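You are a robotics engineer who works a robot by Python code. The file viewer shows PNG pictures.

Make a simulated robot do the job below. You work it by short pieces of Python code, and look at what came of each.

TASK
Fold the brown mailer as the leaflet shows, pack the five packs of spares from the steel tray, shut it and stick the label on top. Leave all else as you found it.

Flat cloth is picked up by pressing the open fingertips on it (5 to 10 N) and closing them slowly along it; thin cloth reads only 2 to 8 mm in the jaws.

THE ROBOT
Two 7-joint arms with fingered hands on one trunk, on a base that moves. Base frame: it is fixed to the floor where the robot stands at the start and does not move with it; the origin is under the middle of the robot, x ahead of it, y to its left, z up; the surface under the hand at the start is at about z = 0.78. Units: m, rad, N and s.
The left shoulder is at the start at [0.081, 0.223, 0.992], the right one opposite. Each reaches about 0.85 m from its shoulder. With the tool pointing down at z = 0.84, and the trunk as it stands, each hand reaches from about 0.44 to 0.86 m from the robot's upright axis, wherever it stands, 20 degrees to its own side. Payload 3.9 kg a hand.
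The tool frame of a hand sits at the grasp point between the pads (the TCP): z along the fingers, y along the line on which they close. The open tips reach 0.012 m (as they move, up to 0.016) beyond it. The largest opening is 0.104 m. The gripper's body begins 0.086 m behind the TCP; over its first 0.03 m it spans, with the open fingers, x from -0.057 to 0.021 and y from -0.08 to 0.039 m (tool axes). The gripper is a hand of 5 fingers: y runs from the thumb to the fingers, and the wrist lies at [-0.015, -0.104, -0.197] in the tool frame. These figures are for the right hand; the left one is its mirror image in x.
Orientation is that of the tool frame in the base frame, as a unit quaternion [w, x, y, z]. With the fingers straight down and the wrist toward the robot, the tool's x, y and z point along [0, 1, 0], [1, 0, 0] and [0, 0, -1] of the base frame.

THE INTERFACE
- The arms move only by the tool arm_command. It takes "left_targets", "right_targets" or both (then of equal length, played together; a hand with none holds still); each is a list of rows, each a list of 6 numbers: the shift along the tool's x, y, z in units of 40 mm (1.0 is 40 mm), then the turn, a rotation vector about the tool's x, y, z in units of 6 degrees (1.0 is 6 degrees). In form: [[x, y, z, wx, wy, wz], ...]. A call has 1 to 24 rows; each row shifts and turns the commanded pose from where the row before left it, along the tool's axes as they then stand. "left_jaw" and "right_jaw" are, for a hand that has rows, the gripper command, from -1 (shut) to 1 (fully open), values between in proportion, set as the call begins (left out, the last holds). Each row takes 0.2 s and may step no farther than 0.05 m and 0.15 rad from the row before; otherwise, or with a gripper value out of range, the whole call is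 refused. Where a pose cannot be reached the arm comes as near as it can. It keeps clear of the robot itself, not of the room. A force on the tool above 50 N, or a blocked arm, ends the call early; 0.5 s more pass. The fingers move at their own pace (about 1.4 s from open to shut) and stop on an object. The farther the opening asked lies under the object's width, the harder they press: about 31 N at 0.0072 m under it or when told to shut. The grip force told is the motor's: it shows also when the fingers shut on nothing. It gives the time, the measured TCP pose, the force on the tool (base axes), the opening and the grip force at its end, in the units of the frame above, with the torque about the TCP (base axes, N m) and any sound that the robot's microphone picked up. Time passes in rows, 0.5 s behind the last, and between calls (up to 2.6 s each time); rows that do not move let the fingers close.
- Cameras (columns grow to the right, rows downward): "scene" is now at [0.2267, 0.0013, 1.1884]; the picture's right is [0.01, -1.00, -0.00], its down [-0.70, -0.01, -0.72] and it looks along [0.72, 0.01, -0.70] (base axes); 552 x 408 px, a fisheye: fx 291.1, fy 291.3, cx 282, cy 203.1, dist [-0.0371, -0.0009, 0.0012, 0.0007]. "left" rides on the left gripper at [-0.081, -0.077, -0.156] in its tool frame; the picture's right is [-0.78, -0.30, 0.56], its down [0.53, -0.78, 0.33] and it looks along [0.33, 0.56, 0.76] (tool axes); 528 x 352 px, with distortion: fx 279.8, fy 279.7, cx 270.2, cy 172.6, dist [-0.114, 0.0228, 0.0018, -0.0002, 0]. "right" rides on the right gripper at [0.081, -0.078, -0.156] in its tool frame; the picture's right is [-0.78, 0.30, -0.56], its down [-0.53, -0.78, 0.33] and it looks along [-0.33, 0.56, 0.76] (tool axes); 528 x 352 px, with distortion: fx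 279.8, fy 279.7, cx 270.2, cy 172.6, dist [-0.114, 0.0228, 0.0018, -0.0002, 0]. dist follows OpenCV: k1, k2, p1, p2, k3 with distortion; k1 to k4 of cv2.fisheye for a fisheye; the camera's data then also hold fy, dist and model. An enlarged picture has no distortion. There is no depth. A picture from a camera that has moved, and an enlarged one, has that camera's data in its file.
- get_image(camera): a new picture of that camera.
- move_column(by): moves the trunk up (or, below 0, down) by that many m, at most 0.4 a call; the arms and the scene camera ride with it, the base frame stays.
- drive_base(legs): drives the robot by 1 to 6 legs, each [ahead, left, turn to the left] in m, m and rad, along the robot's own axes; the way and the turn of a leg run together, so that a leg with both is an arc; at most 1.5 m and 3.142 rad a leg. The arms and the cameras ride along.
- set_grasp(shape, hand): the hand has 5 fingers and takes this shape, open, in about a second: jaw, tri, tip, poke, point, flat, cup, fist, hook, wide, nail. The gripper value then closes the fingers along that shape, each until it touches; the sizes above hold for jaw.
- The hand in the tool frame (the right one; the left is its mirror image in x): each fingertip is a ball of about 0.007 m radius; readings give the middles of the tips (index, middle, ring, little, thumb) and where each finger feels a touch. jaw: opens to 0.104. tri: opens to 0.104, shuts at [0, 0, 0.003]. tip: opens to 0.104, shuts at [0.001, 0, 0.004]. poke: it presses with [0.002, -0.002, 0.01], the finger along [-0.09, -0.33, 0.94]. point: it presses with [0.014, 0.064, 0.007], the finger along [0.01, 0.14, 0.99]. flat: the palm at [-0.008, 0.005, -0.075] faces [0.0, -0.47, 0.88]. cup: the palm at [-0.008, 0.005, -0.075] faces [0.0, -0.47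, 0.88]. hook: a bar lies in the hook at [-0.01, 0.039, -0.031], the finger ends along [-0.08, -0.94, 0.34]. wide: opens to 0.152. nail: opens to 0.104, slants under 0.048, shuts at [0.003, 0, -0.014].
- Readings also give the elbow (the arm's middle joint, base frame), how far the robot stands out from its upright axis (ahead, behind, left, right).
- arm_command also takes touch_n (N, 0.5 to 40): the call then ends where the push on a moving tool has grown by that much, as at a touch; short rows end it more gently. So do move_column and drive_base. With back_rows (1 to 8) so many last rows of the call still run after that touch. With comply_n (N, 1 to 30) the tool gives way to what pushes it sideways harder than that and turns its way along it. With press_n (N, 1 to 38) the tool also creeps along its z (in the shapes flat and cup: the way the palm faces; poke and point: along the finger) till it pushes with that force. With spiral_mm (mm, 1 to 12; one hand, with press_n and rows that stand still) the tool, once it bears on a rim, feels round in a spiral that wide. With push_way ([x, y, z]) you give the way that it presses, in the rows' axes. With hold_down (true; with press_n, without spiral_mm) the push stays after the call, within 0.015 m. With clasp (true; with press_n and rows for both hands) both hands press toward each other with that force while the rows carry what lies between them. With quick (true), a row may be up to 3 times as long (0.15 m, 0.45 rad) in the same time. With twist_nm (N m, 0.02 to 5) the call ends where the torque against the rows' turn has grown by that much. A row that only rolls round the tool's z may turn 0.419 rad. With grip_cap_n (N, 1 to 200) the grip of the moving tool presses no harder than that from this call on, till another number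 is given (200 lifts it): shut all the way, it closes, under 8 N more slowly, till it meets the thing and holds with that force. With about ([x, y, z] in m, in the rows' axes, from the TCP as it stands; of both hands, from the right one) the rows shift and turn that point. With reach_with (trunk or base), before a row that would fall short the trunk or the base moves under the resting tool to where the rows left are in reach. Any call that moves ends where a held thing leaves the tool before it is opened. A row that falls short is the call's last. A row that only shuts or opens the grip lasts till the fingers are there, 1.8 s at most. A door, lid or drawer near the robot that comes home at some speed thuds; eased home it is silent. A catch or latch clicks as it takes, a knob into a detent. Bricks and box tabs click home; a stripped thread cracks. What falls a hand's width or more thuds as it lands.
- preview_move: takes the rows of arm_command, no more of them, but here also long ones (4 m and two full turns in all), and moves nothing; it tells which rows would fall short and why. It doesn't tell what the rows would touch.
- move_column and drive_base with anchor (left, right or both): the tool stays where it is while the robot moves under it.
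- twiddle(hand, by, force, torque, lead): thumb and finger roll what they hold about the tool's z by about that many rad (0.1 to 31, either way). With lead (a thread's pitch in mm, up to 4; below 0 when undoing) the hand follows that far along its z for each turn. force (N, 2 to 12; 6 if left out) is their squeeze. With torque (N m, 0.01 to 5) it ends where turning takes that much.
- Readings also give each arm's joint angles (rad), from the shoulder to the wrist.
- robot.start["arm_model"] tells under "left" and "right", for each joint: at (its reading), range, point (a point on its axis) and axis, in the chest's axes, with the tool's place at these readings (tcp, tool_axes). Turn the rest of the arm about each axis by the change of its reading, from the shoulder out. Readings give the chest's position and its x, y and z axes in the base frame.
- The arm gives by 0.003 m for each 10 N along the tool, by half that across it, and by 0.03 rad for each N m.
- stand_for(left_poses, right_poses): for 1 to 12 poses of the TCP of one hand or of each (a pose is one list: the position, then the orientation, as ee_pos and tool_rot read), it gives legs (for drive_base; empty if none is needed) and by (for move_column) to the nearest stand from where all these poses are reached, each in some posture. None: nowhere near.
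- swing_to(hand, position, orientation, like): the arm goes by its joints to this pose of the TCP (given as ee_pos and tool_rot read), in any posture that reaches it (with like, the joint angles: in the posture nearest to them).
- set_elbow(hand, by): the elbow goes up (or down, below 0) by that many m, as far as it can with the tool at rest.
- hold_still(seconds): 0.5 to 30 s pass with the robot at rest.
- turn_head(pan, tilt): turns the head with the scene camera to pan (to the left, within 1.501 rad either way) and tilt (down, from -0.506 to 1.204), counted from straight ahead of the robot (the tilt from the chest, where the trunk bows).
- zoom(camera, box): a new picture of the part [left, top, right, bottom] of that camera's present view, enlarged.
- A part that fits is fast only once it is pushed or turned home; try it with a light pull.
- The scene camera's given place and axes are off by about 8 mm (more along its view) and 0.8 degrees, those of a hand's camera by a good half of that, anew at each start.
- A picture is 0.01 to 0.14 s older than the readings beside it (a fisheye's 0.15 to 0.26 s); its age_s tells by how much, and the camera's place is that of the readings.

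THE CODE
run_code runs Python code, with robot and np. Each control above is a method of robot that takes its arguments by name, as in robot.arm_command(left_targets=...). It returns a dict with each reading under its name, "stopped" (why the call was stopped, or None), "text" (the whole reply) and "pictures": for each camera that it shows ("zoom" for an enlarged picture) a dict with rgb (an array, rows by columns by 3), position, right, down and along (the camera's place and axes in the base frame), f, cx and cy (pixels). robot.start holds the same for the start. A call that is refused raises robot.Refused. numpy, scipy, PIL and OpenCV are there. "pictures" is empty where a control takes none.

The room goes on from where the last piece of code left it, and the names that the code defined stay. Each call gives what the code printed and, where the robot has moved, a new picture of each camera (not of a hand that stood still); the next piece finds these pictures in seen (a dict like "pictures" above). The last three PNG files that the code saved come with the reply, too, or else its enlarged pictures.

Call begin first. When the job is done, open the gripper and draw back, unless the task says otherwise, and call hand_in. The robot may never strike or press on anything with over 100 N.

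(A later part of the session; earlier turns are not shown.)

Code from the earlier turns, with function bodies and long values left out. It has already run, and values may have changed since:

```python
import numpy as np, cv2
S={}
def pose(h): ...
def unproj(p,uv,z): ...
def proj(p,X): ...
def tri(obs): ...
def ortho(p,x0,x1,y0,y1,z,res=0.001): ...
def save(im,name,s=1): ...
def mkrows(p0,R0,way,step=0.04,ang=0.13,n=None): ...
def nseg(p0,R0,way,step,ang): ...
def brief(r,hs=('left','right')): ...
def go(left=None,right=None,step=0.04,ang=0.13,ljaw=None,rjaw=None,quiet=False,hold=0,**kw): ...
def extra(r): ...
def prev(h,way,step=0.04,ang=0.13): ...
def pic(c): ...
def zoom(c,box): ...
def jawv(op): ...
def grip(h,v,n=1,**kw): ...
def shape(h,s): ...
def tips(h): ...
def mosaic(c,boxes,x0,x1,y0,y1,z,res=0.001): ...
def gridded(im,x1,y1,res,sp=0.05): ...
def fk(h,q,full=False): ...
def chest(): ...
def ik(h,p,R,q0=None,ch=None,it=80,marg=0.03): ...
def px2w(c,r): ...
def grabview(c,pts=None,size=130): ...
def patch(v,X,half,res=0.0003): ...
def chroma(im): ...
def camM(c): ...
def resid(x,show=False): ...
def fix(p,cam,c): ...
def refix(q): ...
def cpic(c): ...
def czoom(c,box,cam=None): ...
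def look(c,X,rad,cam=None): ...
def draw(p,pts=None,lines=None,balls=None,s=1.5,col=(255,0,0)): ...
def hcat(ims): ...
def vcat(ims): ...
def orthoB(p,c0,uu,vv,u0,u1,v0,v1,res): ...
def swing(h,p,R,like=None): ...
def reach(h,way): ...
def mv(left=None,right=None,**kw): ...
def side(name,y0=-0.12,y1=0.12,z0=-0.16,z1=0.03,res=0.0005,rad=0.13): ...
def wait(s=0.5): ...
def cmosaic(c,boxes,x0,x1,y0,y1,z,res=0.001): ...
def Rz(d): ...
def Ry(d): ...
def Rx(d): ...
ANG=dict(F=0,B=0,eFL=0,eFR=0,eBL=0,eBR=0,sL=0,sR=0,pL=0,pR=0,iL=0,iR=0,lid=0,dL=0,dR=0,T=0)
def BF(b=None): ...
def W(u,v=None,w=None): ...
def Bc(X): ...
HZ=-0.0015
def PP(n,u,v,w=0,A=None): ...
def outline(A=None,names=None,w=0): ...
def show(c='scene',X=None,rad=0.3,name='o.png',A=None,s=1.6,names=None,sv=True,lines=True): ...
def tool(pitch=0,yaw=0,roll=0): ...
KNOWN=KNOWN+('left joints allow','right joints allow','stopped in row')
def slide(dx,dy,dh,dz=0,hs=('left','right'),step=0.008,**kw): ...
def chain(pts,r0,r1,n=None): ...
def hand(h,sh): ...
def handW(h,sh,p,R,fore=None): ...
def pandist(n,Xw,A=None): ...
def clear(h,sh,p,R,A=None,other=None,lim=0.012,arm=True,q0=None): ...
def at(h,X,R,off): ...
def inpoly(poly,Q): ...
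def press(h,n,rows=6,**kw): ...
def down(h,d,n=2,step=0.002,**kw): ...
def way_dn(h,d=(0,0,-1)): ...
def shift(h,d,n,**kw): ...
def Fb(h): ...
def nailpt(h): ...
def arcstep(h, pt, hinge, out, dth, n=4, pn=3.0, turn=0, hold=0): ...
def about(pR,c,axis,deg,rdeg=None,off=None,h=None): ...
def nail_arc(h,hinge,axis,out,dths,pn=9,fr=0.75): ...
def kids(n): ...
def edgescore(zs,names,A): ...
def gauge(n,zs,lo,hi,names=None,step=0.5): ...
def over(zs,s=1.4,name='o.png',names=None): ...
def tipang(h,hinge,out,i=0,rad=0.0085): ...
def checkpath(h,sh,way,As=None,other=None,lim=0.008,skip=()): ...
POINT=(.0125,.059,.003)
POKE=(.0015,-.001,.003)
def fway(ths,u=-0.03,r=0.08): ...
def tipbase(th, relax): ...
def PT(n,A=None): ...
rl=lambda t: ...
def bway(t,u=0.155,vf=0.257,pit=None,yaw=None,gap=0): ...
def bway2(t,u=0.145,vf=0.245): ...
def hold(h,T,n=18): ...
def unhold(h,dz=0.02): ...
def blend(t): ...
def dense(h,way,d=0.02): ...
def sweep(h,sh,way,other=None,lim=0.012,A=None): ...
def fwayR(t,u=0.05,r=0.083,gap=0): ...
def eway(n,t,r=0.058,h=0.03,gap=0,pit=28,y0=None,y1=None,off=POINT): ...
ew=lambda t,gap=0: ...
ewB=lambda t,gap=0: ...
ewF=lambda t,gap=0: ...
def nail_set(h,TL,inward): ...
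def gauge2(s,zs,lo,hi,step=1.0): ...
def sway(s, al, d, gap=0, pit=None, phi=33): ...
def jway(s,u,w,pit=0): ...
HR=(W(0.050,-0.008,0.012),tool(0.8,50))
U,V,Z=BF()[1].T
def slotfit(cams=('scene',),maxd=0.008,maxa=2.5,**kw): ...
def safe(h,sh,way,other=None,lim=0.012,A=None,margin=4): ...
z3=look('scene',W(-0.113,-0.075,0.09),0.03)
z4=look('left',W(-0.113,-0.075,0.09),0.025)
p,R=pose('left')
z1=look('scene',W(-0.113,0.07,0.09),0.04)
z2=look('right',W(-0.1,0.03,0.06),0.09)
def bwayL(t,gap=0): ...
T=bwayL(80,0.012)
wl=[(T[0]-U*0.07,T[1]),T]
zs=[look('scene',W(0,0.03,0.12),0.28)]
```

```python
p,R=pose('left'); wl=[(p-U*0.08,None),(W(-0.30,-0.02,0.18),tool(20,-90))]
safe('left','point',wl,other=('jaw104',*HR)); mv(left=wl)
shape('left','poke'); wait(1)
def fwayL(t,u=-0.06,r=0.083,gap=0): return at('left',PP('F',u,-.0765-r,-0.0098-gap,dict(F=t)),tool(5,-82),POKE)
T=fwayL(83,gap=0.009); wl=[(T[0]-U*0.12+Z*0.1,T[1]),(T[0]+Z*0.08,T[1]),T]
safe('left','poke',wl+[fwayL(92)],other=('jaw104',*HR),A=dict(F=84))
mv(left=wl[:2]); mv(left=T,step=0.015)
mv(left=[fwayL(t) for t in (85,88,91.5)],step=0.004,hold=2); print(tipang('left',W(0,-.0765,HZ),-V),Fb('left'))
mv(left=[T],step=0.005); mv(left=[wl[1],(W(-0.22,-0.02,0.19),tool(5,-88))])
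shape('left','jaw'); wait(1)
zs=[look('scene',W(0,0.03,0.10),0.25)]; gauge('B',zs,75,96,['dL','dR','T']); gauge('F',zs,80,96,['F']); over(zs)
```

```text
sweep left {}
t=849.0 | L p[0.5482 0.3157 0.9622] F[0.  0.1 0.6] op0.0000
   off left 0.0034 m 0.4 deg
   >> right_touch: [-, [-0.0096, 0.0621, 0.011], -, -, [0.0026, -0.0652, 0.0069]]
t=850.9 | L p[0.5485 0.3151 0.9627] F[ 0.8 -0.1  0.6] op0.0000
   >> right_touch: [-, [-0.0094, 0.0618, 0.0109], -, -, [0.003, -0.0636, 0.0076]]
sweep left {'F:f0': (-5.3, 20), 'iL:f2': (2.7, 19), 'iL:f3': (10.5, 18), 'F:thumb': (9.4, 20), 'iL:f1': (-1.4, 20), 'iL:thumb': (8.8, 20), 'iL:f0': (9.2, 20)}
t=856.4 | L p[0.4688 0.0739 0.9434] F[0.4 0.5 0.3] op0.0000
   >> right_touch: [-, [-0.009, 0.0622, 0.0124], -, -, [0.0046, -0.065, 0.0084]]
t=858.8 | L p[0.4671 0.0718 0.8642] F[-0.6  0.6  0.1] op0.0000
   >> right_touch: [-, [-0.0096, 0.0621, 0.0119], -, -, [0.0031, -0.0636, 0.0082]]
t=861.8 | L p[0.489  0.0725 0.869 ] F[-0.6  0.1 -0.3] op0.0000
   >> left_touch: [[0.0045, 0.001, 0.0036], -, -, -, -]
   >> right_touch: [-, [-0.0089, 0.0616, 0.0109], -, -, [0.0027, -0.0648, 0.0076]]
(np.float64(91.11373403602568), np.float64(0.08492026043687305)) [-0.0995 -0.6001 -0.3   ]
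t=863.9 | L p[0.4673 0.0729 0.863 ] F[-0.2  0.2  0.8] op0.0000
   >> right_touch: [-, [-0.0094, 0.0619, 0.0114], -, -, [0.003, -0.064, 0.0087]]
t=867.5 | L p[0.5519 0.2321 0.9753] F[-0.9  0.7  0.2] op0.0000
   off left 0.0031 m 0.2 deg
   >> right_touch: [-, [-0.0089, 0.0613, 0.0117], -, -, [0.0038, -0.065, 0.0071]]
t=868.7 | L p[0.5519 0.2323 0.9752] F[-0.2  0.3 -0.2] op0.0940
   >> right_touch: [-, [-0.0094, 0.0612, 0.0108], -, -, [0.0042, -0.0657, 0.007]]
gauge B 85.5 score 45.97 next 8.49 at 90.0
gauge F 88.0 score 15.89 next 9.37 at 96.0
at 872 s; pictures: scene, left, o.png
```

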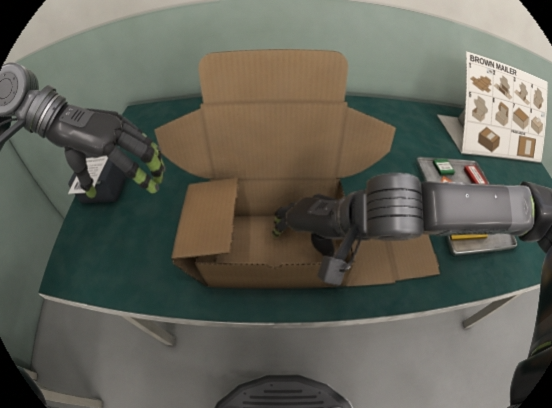

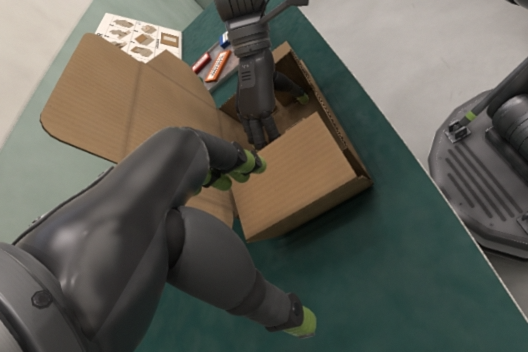

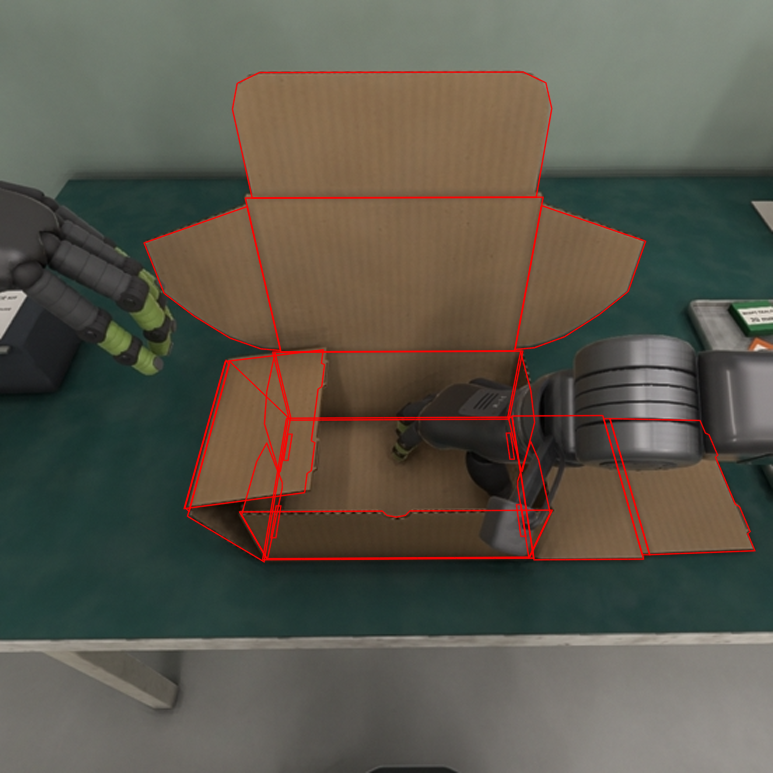

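```python
def pinchpose(s,ut,wt,op,pit):
    h='left' if s<0 else 'right'; return at(h,W(s*ut,-0.011,wt),tool(pit,s*90),(0,-(op/2+0.007),0.003))
def sidepics(s):
    h='left' if s<0 else 'right'; o='right' if s<0 else 'left'
    return hcat([look('scene',W(s*0.09,0,0.06),0.13)['rgb'],look(h,W(s*0.11,-0.05,0.08),0.07)['rgb'],look(o,W(s*0.09,0,0.03),0.1)['rgb']])
A_=pinchpose(-1,0.178,0.074,0.075,29)
print(clear('left','jaw75',*A_,other=('jaw104',*HR))[0])
mv(left=(A_[0]+Z*0.04-U*0.01,A_[1]),ljaw=jawv(0.075),hold=4); mv(left=A_,step=0.01,touch_n=4)
ims=[]
mv(left=pinchpose(-1,0.129,0.074,0.075,27),step=0.005,touch_n=6,hold=2); print(Fb('left'),Bc(tips('left'))[[1,4]].tolist()); ims.append(sidepics(-1))
mv(left=[pinchpose(-1,0.131,0.066,0.075,16),pinchpose(-1,0.134,0.058,0.075,6)],step=0.004,ang=0.04,touch_n=8,hold=2); print(Fb('left'),Bc(tips('left'))[[1,4]].tolist()); ims.append(sidepics(-1))
save(vcat(ims),'o.png')
```

```text
{'iL:f1': 4.1, 'iL:f2': 7.9, 'iL:f0': 4.4}
t=875.5 | L p[0.5558 0.1621 0.9214] F[-0.1 -0.1  0.3] op0.0743
   off left 0.0034 m 0.4 deg
   >> right_touch: [-, [-0.0098, 0.062, 0.0122], -, -, [0.0041, -0.0647, 0.0072]]
t=878.4 | L p[0.5604 0.155  0.8788] F[ 0.  -0.2 -0.1] op0.0744
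   off left 0.0032 m 0.4 deg
   >> right_touch: [-, [-0.0086, 0.062, 0.0111], -, -, [0.0032, -0.0644, 0.0076]]
t=882.2 | L p[0.5599 0.1034 0.8823] F[0.2 0.9 0.5] op0.0751
   >> left_touch: [-, -, -, -, [-0.0003, -0.0402, 0.0055]]
   >> right_touch: [-, [-0.0087, 0.0621, 0.0112], -, -, [0.0044, -0.0646, 0.0082]]
[-0.9002  0.1992  0.5   ] [[-0.04911613430789434, 0.0009696071873510567, 0.11541310351172274], [-0.1301734791105132, -0.010093050071326846, 0.07543530382331587]]
t=889.4 | L p[0.5581 0.1026 0.8481] F[ 0.5  0.7 -0.8] op0.0745
   >> left_touch: [-, [0.0127, 0.0426, 0.0097], -, -, -]
   >> right_touch: [-, [-0.0098, 0.0621, 0.0109], -, -, [0.0041, -0.0653, 0.0084]]
[-0.7004  0.4994 -0.8   ] [[-0.04442687903321537, -0.0004711602982608186, 0.06506552630658269], [-0.13536218316728382, -0.012434202238779661, 0.05749676884093091]]
at 893 s; pictures: scene, left, o.png
```

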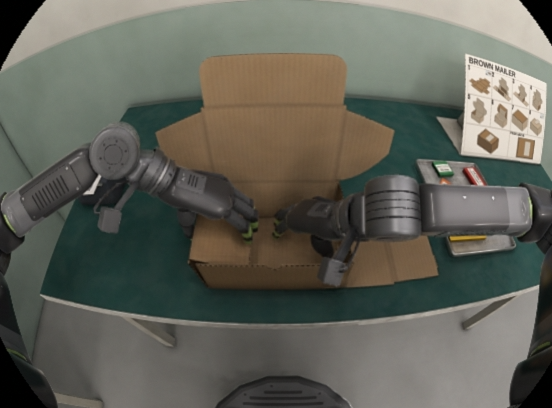

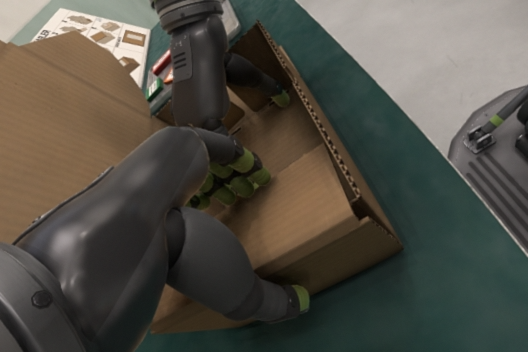

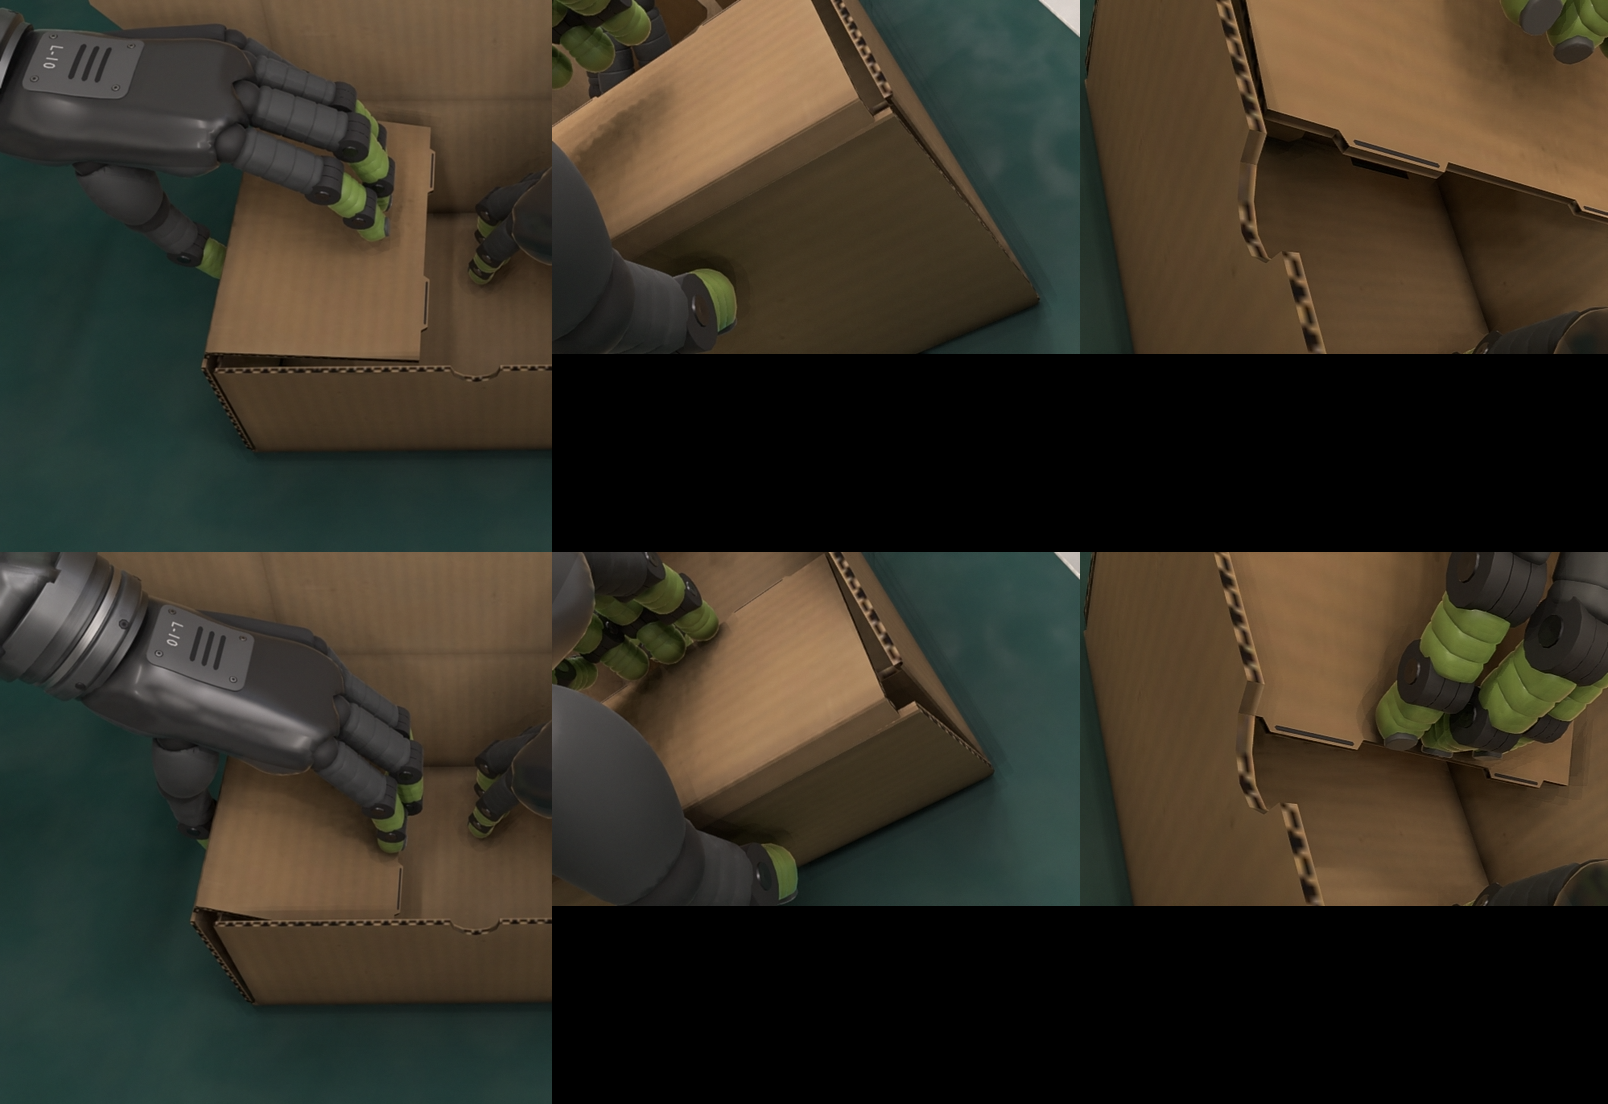

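```python
def pinchsteps(s,steps,lim=9):
    h='left' if s<0 else 'right'; ims=[]
    for op,ut,wt,pit in steps:
        r=go(**{h:pinchpose(s,ut,wt,op,pit),h[0]+'jaw':jawv(op)},step=0.006,hold=2,quiet=True,grip_cap_n=20)
        F=Fb(h); t=Bc(tips(h)); d=np.array([0.1125-abs(t[1,0]),0.094-t[1,2]])
        print(op,'F',F,'ff',S[h+'_finger_force'],'op',S[h+'_opening'],'mid',t[1],'thumb',t[4],'phi %.0f'%(90+np.degrees(np.arctan2(d[1],d[0])+np.arcsin(0.0085/np.linalg.norm(d)))))
        if np.linalg.norm(F)>lim: break
_extra=extra
def extra(r):
    for l in r['text'].split('\n'):
        if l.strip() and not l.startswith(KNOWN): print('   >>',l)
def touches(h): print(h,S.get(h+'_touch'))
pinchsteps(-1,[(0.065,0.134,0.056,4),(0.055,0.133,0.052,2),(0.045,0.132,0.047,1),(0.035,0.131,0.043,0),(0.025,0.130,0.040,0)])
save(sidepics(-1),'o.png')
```

```text
0.065 F [-0.1003  0.3999  0.5   ] ff 4.0 op 0.056 mid [-0.0581  0.      0.0593] thumb [-0.1302 -0.0125  0.0553] phi 130
0.055 F [-0.2003  0.3998  0.8   ] ff 0.2 op 0.0533 mid [-0.0643 -0.0006  0.0537] thumb [-0.1348 -0.0106  0.0522] phi 138
0.045 F [-2.299 -1.102  0.6  ] ff 3.3 op 0.0405 mid [-0.0756  0.0019  0.0471] thumb [-0.1281 -0.0095  0.0477] phi 150
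0.035 F [-2.3004  0.498   3.    ] ff 2.5 op 0.032 mid [-0.0825  0.0002  0.0447] thumb [-0.1265 -0.0112  0.0448] phi 157
0.025 F [-2.4998 -0.2022  2.4   ] ff 3.1 op 0.0252 mid [-0.0926 -0.0025  0.0397] thumb [-0.1269 -0.0124  0.041 ] phi 168
at 906 s; pictures: scene, left, o.png
```

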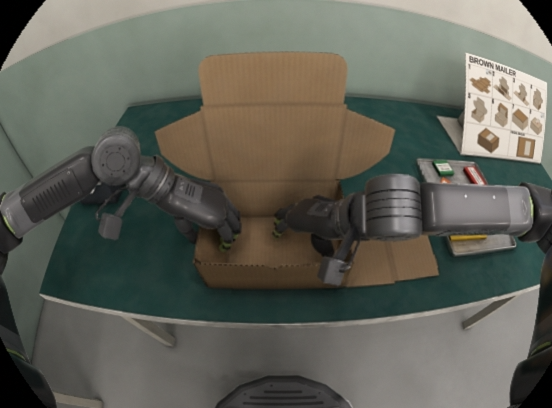

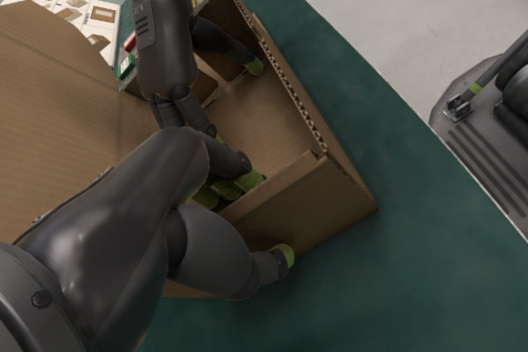

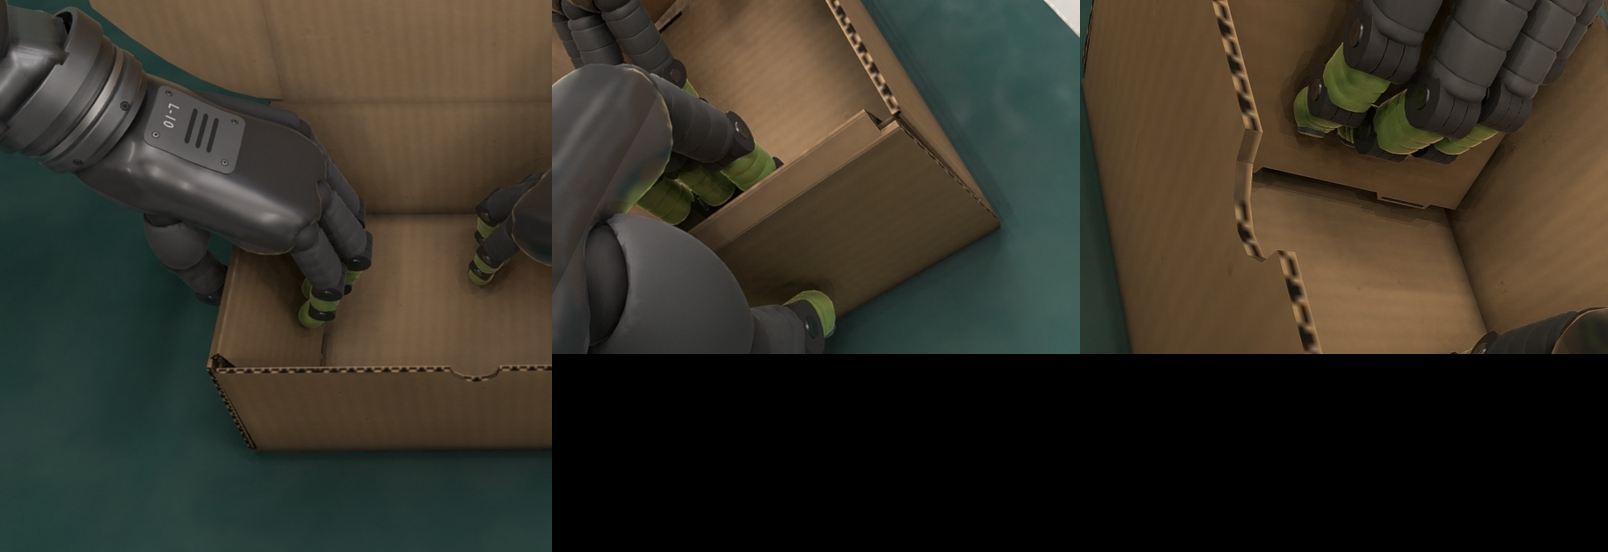

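```python
pinchsteps(-1,[(0.016,0.130,0.037,0)])
r=go(left=(W(-0.1155,-0.011,0.039),tool(0,-90)),ljaw=-1,step=0.004,hold=6,grip_cap_n=25); print(r['text'])
print(Bc(tips('left')))
save(sidepics(-1),'o.png')
```

```text
0.016 F [-4.5986 -1.604  -0.7   ] ff 12.0 op 0.0174 mid [-0.1019  0.0007  0.0336] thumb [-0.1257 -0.0122  0.036 ] phi 178
t=910.5 | L p[0.5604 0.1304 0.8211] F[-0.5  9.7 -0.2] op0.0119
time: 910.5
left_ee_pos: [0.5604, 0.1304, 0.8211]
left_tool_rot: [0.0, 1.0, 0.003, 0.0]
left_contact_force: [-0.5, 9.7, -0.2]
left_mean force: [0.11, 9.2, 0.07]
left_wrist_torque: [0.04, -0.04, 0.02]
left_opening: 0.0119
left_finger_force: 25.3
left_shape: jaw
left_fingertips: [[-0.0063, 0.0099, 0.0034], [0.0113, 0.011, 0.0022], [0.0268, 0.0121, -0.0019], [0.0419, 0.0134, -0.0124], [-0.0007, -0.0087, 0.001]]
left_touch: [[-0.0054, 0.0062, 0.0025], [0.011, 0.0058, 0.0021], -, -, [-0.0015, -0.0043, 0.0011]]
left_joint angles: [1.658, 0.965, -1.477, 1.99, 1.88, -1.058, -0.634]
left_elbow: [0.397, 0.4813, 1.0112]
right_ee_pos: [0.5641, -0.0358, 0.7925]
right_tool_rot: [0.008, 0.342, 0.94, 0.015]
right_contact_force: [-0.6, -2.1, 21.0]
right_mean force: [-0.7, -2.26, 20.79]
right_still pressing with: 20
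right_wrist_torque: [0.06, -0.15, 0.1]
right_opening: 0.0926
right_finger_force: 0.2
right_shape: jaw
right_fingertips: [[0.0064, 0.0577, 0.0032], [-0.0104, 0.059, 0.0041], [-0.0279, 0.06, 0.0004], [-0.0433, 0.0563, -0.0184], [0.0012, -0.0595, 0.001]]
right_touch: [-, [-0.0089, 0.0614, 0.0129], -, -, [0.0042, -0.065, 0.0068]]
right_joint angles: [1.719, 0.735, -1.677, 2.196, 1.009, -0.942, 0.761]
right_elbow: [0.4497, -0.4271, 1.014]
left joints allow a turn about the tool's z of: [2.793, -2.967]
trunk travel left (down, up): [-0.158, 0.233]
robot x, y, heading: [0.131, 0.0015, 0.002]
stands out: [0.511, 0.43, 0.551, 0.492]
chest position: [0.1573, 0.0009, 1.0382]
chest axes: [[0.981, -0.0018, -0.194], [0.0015, 1.0, -0.0018], [0.194, 0.0014, 0.981]]
head pan, tilt: [0.0, 0.681]
[[-0.1075 -0.0157  0.0347]
 [-0.1066  0.0019  0.0359]
 [-0.1056  0.0174  0.04  ]
 [-0.1044  0.0325  0.0505]
 [-0.1262 -0.0103  0.0371]]
at 914 s; pictures: scene, left, o.png
```

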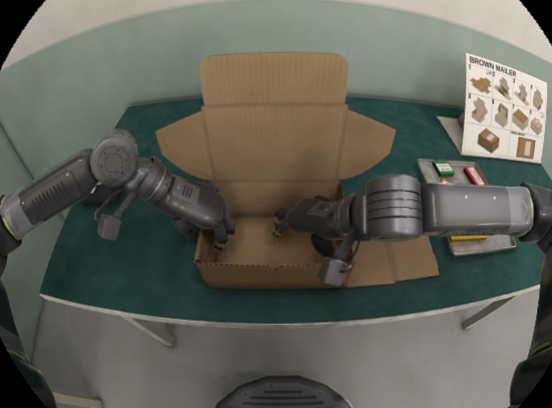

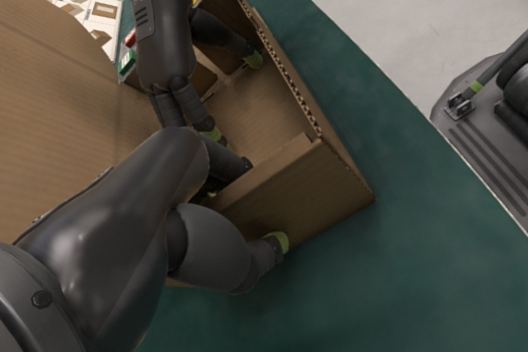

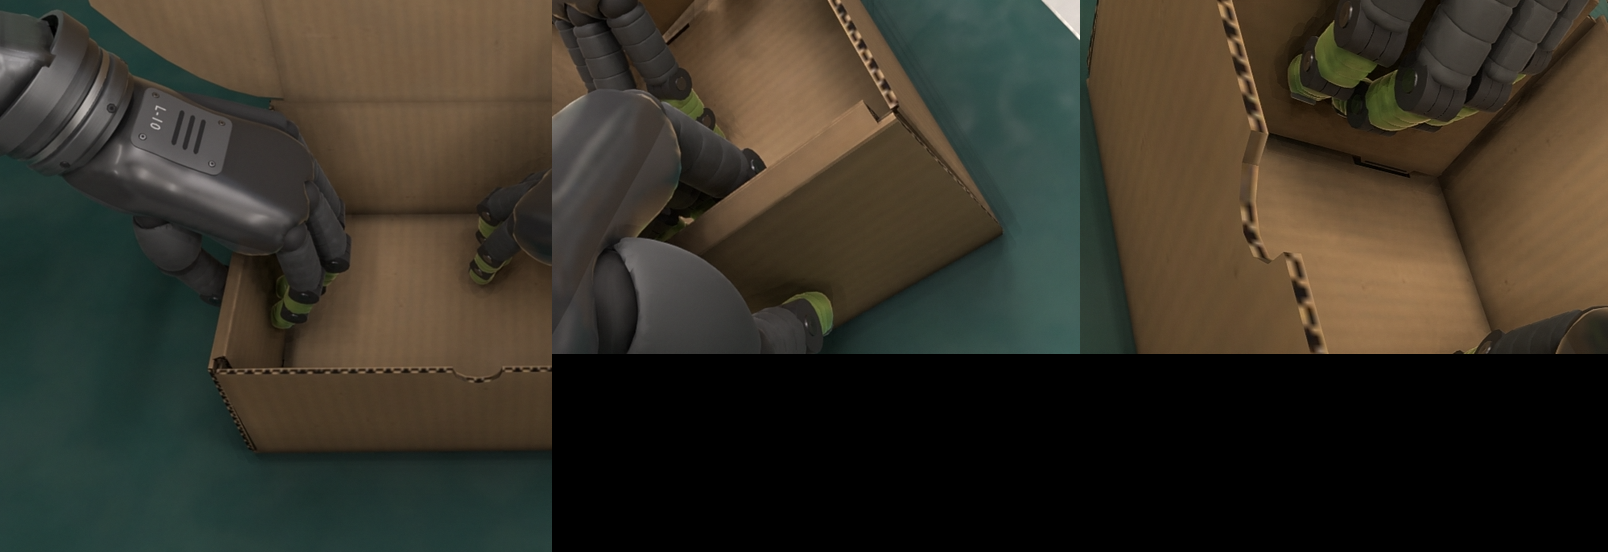

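```python
shift('left',-U*0.003,2,hold=2)
z1=look('right',W(-0.111,0.04,0.003),0.03); z2=look('scene',W(-0.113,-0.07,0.09),0.03); z3=look('left',W(-0.113,-0.07,0.09),0.025); z4=look('scene',W(-0.11,-0.02,0.01),0.04)
save(vcat([hcat([draw(z1,s=1.6),draw(z3,s=1.6)]),hcat([draw(z2,s=1.3),draw(z4,s=1.3)])]),'o.png')
```

```text
t=917.2 | L p[0.5595 0.1315 0.8198] F[0.  4.8 0.3] op0.0109
at 922 s; pictures: scene, o.png
```

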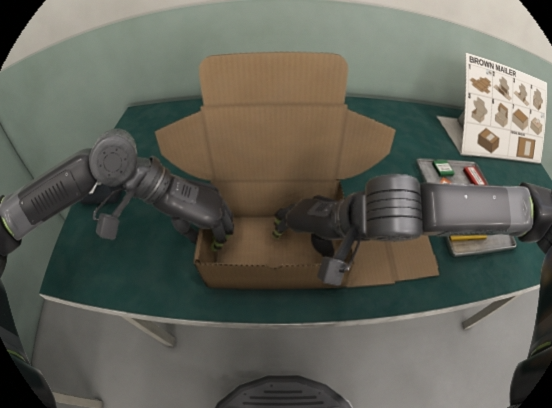

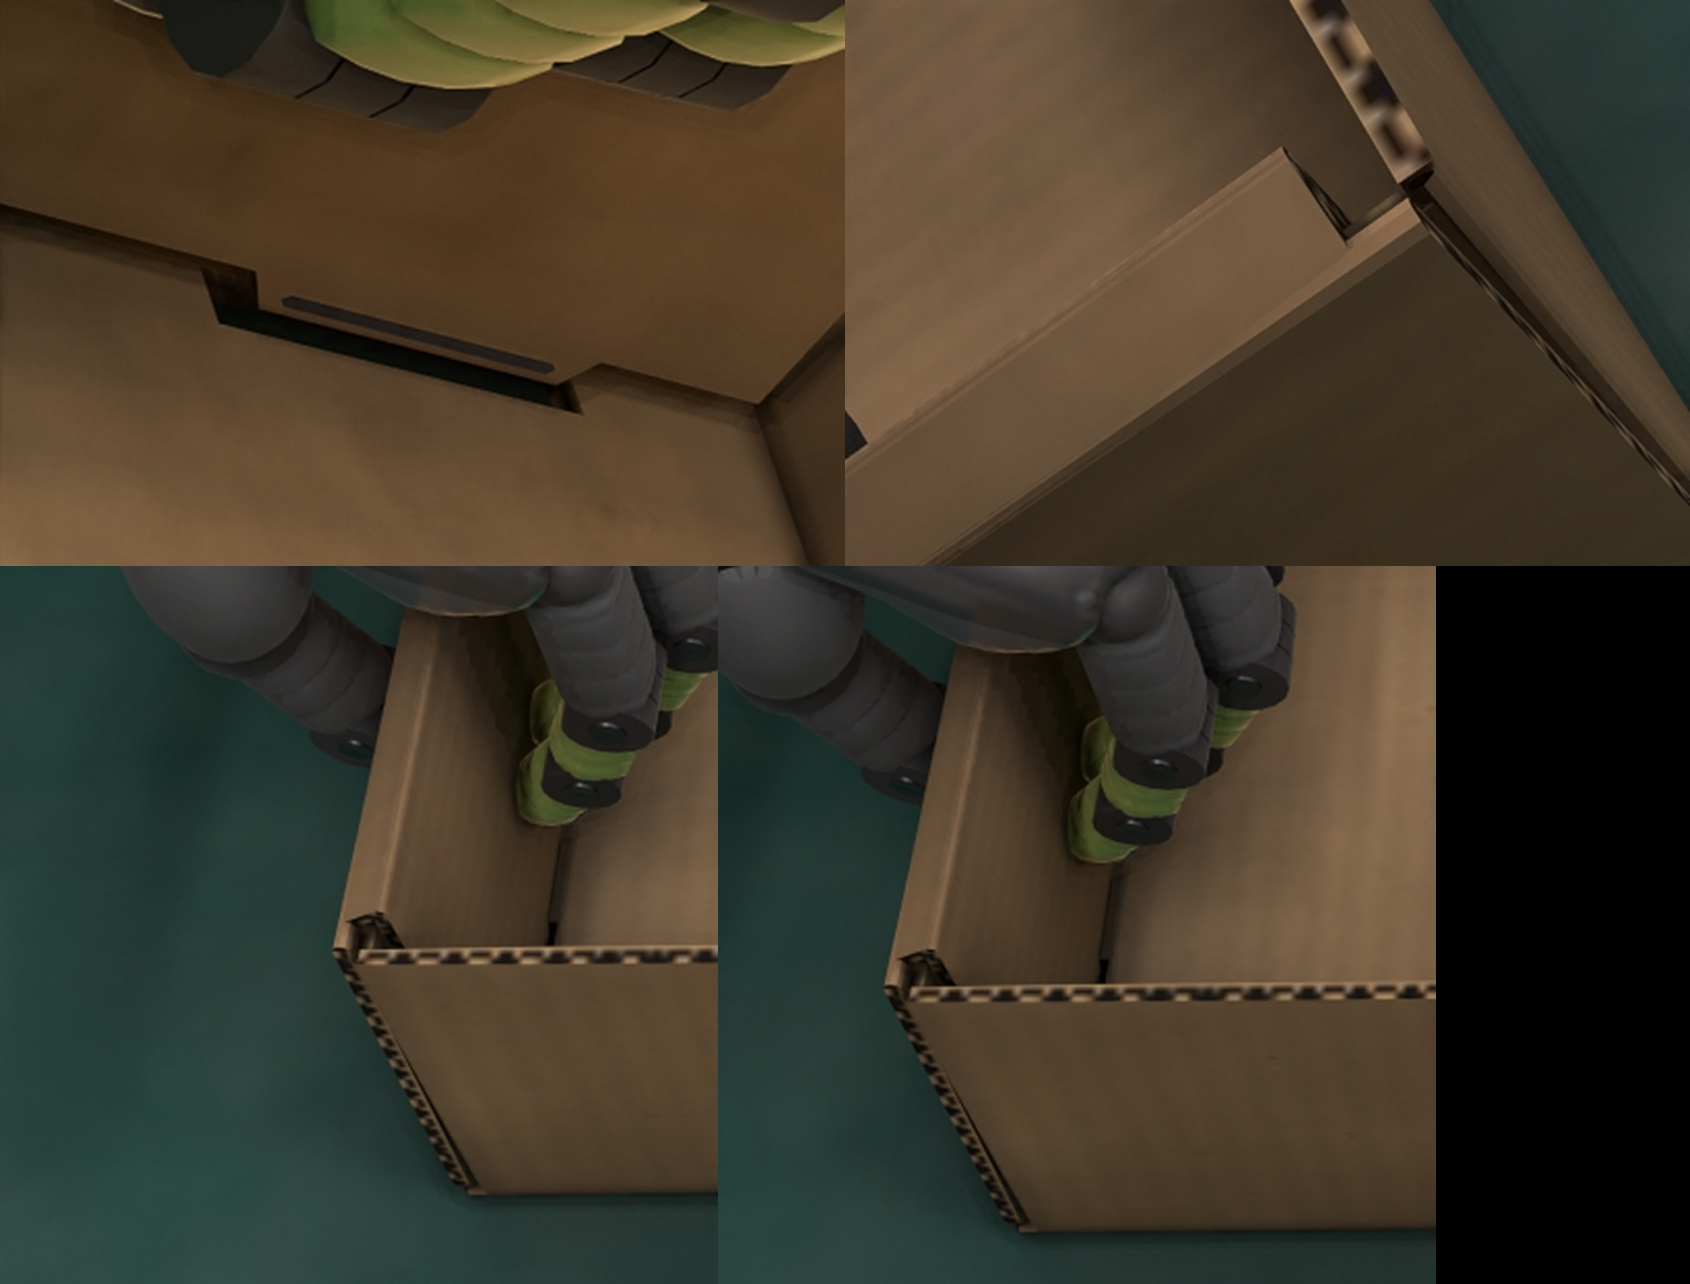

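```python
r=grip('left',-1,n=3,grip_cap_n=8); print(S['left_finger_force'])
r=shift('left',-Z*0.022,22,touch_n=16,hold=2); print(S['left_touch'],Bc(pose('left')[0]))
print([l for l in r['text'].split('\n') if 'sound' in l or 'click' in l or 'hear' in l])
z1=look('right',W(-0.111,0.04,0.003),0.03); z2=look('scene',W(-0.113,-0.05,0.09),0.05); z3=look('left',W(-0.113,-0.05,0.09),0.04)
save(vcat([hcat([draw(z1,s=1.5),draw(z3,s=1.5)]),draw(z2,s=1.3)]),'o.png')
```

```text
t=924.8 | L p[0.5606 0.13   0.8223] F[-1.5  2.6  0.1] op0.0100
9.1
t=930.5 | L p[0.5599 0.1288 0.804 ] F[0.6 4.5 7.5] op0.0082
[[-0.0056, 0.0052, 0.0047], [0.0112, 0.0048, 0.0023], None, [0.0424, 0.0051, -0.0129], [0.0, -0.0042, 0.0024]] [-0.1159 -0.01    0.021 ]
[]
at 934 s; pictures: scene, left, o.png
```

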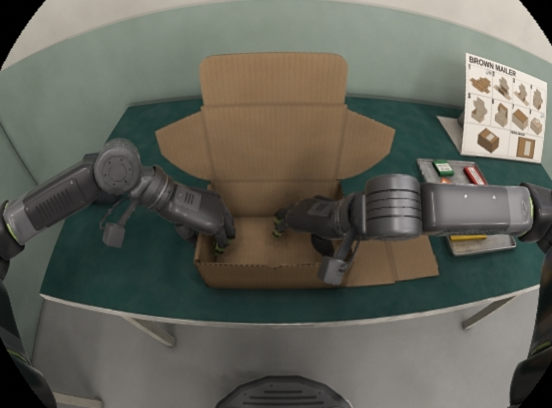

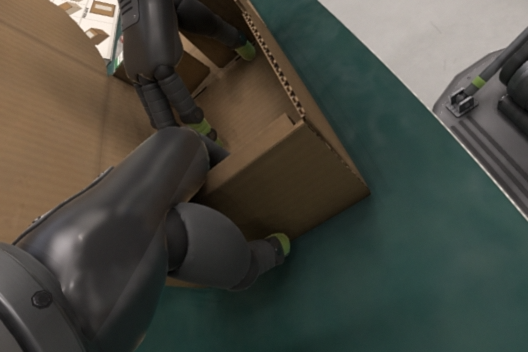

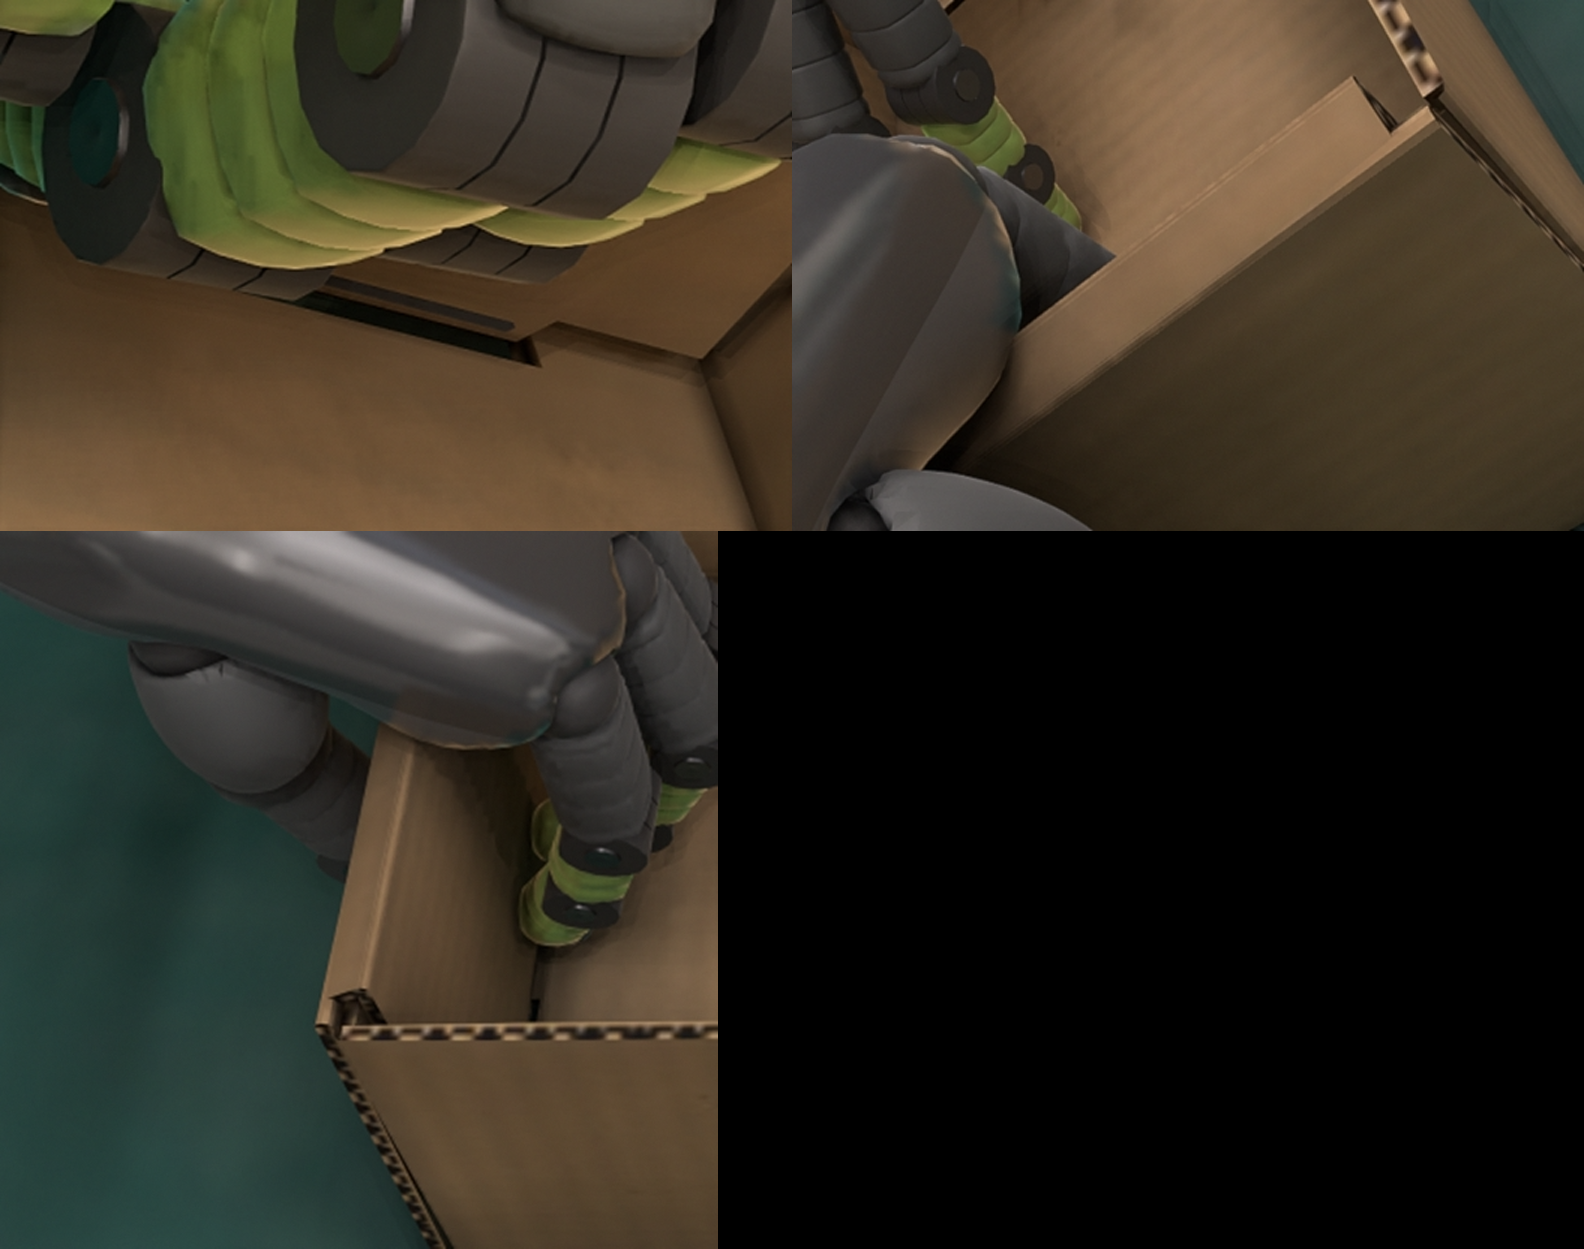

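```python
ims=[]
for n in (20,30):
    r=press('left',n,rows=8,push_way=way_dn('left')); print(S['left_touch'],Bc(pose('left')[0]),S['left_wrist_torque'])
    print([l for l in r['text'].split('\n') if 'sound' in l or 'click' in l or 'hear' in l])
    z1=look('right',W(-0.111,0.05,0.003),0.03); z3=look('left',W(-0.113,-0.06,0.09),0.03)
    ims.append(hcat([draw(z1,s=1.5),draw(z3,s=1.5)]))
    if 'click' in r['text']: break
save(vcat(ims),'o.png')
```

```text
t=937.8 | L p[0.5614 0.129  0.7973] F[-0.3  3.9 19.9] op0.0077
[[-0.006, 0.0045, 0.0023], [0.0104, 0.0041, 0.0029], None, [0.0416, 0.0036, -0.0125], [0.0006, -0.0053, 0.0029]] [-0.1161 -0.0085  0.0143] [0.17, -0.27, -0.1]
[]
t=942.0 | L p[0.5614 0.1278 0.7949] F[-0.2  5.2 29.4] op0.0078 heard:click, click
   >> heard: click, click
[[-0.0054, 0.0027, 0.0027], [0.011, 0.003, 0.0032], None, [0.0422, 0.0027, -0.0115], [0.0006, -0.0063, 0.0035]] [-0.1149 -0.0085  0.0119] [0.29, -0.27, -0.07]
['heard: click, click']
at 944 s; pictures: scene, left, o.png
```

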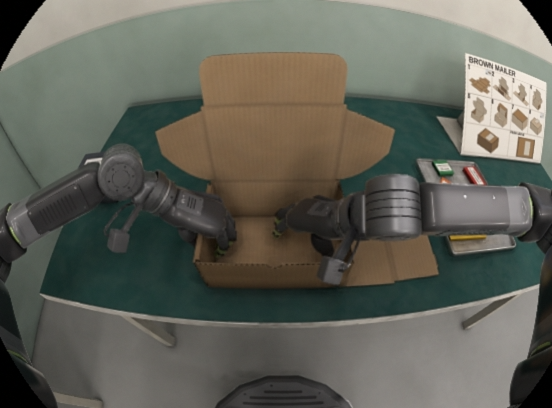

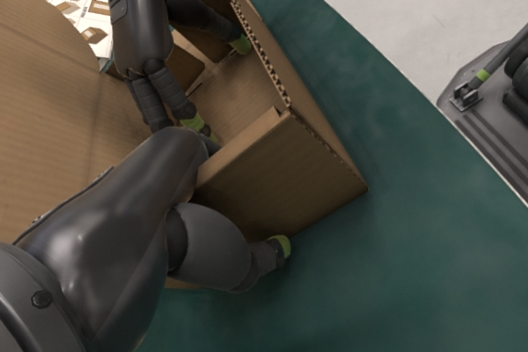

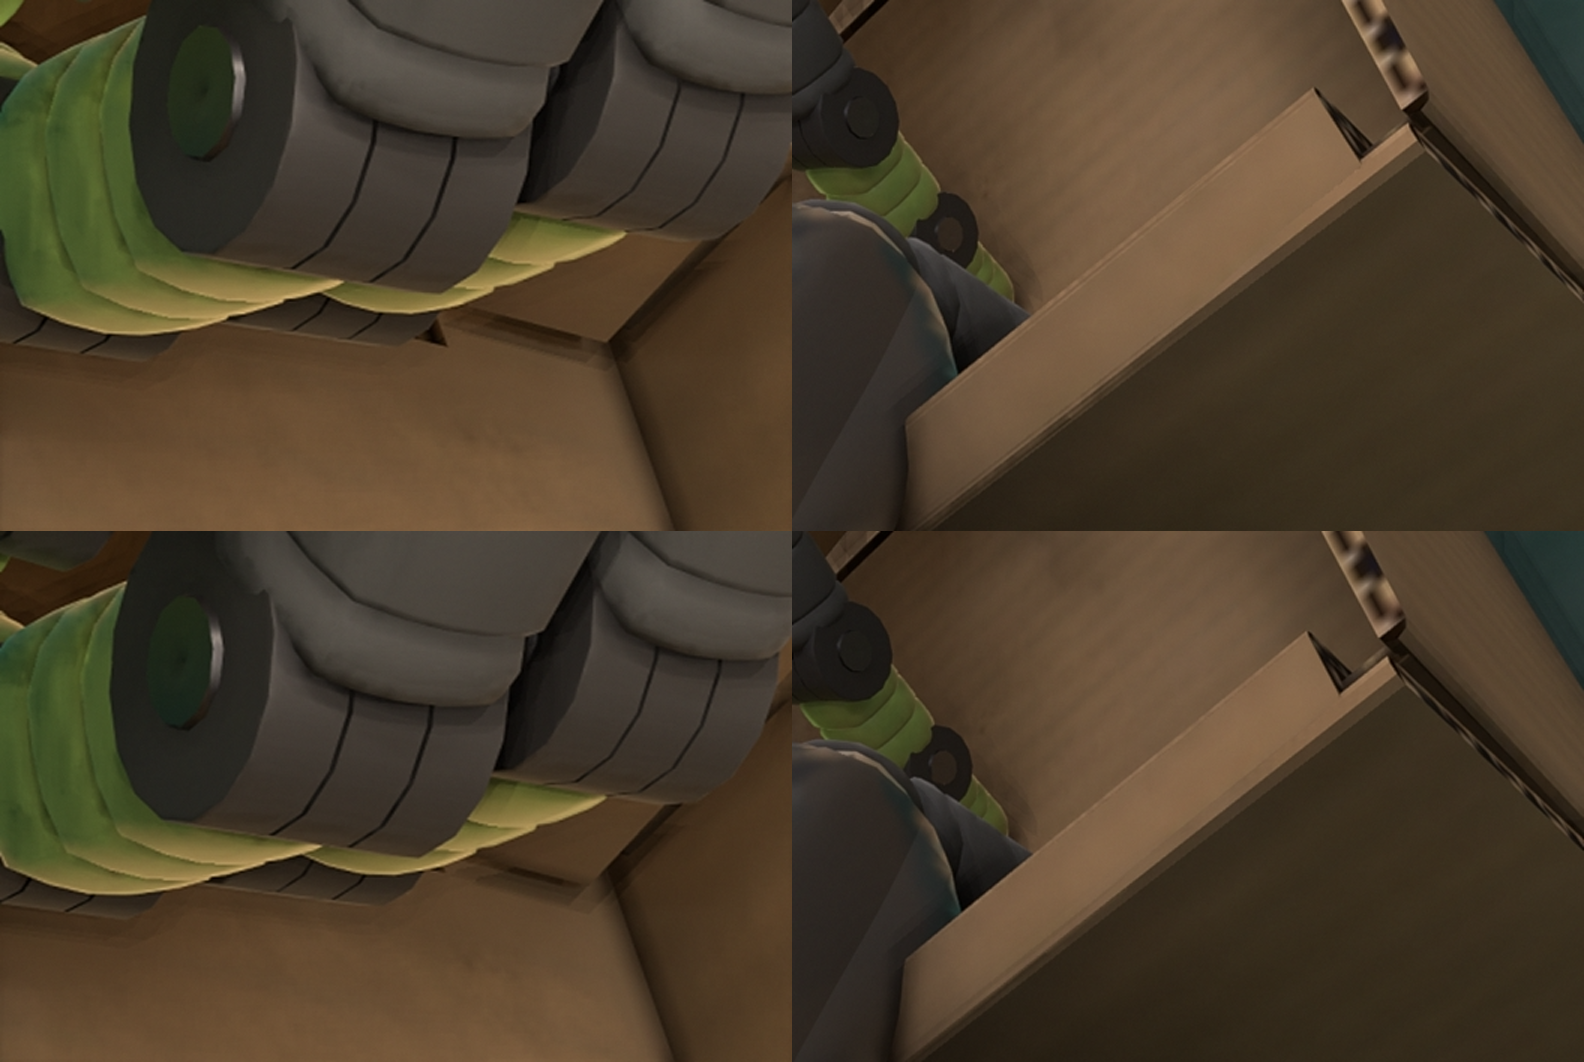

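```python
import time
print(Bc(tips('left')),Bc(tips('right')),Fb('left'),Fb('right'),S['left_opening'])
p,R=pose('left')
go(left=(p+Z*0.008,None),step=0.003,hold=2)
print(Fb('left'))
grip('left',jawv(0.030),4)
print(Bc(tips('left')),Fb('left'),S['left_opening'])
```

```text
[[-0.106  -0.0145  0.0086]
 [-0.1055  0.0024  0.0083]
 [-0.1035  0.019   0.0126]
 [-0.1063  0.0335  0.0255]
 [-0.1261 -0.0081  0.0085]] [[ 0.0012  0.026   0.0077]
 [ 0.0115  0.0398  0.0075]
 [ 0.0216  0.0537  0.0108]
 [ 0.0347  0.0626  0.0295]
 [ 0.0935 -0.0449  0.007 ]] [-5.1998 -0.2045 29.4   ] [-0.4013  1.4997 19.2   ] 0.0078
t=947.5 | L p[0.5615 0.1285 0.7954] F[-0.7 -0.3 12.8] op0.0074
   off left 0.0075 m 0.5 deg
[ 0.3006 -0.6997 12.8   ]
t=950.7 | L p[0.5614 0.1288 0.7964] F[ 0.3 -1.   1. ] op0.0297
[[-0.0936 -0.0151  0.0097]
 [-0.0937  0.0028  0.0098]
 [-0.0936  0.0182  0.0138]
 [-0.0921  0.0333  0.0261]
 [-0.1384 -0.0083  0.01  ]] [0.9997 0.3009 1.    ] 0.0297
at 951 s; pictures: scene, left
```

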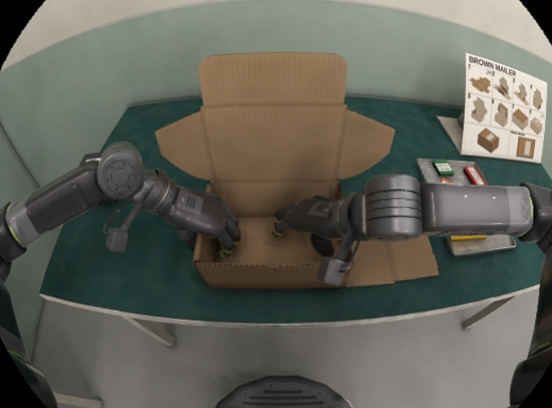

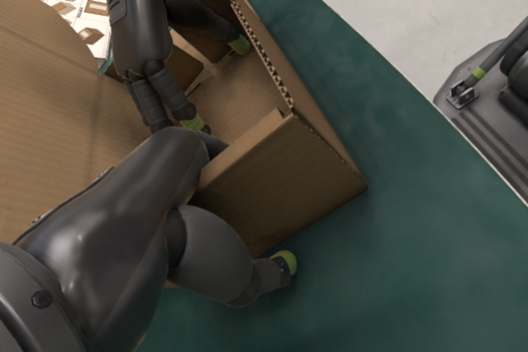

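```python
p,R=pose('left')
go(left=(p+Z*0.05,None),step=0.008,touch_n=6)
print(Fb('left'))
if np.linalg.norm(Fb('left'))<3:
    go(left=(p+Z*0.13,None),step=0.015,hold=1)
print(Fb('left'))
ANG.update(sL=90,pL=90,iL=90)
save(sidepics(-1),'a.png')
```

```text
t=955.4 | L p[0.5597 0.13   0.838 ] F[-0.2 -0.9 -0.1] op0.0297
   off left 0.0087 m 1.9 deg
[ 0.9002 -0.1992 -0.1   ]
t=957.7 | L p[0.5623 0.128  0.9267] F[-0.2  0.4  0.5] op0.0297
[-0.3998 -0.2003  0.5   ]
at 961 s; pictures: scene, left, a.png
```

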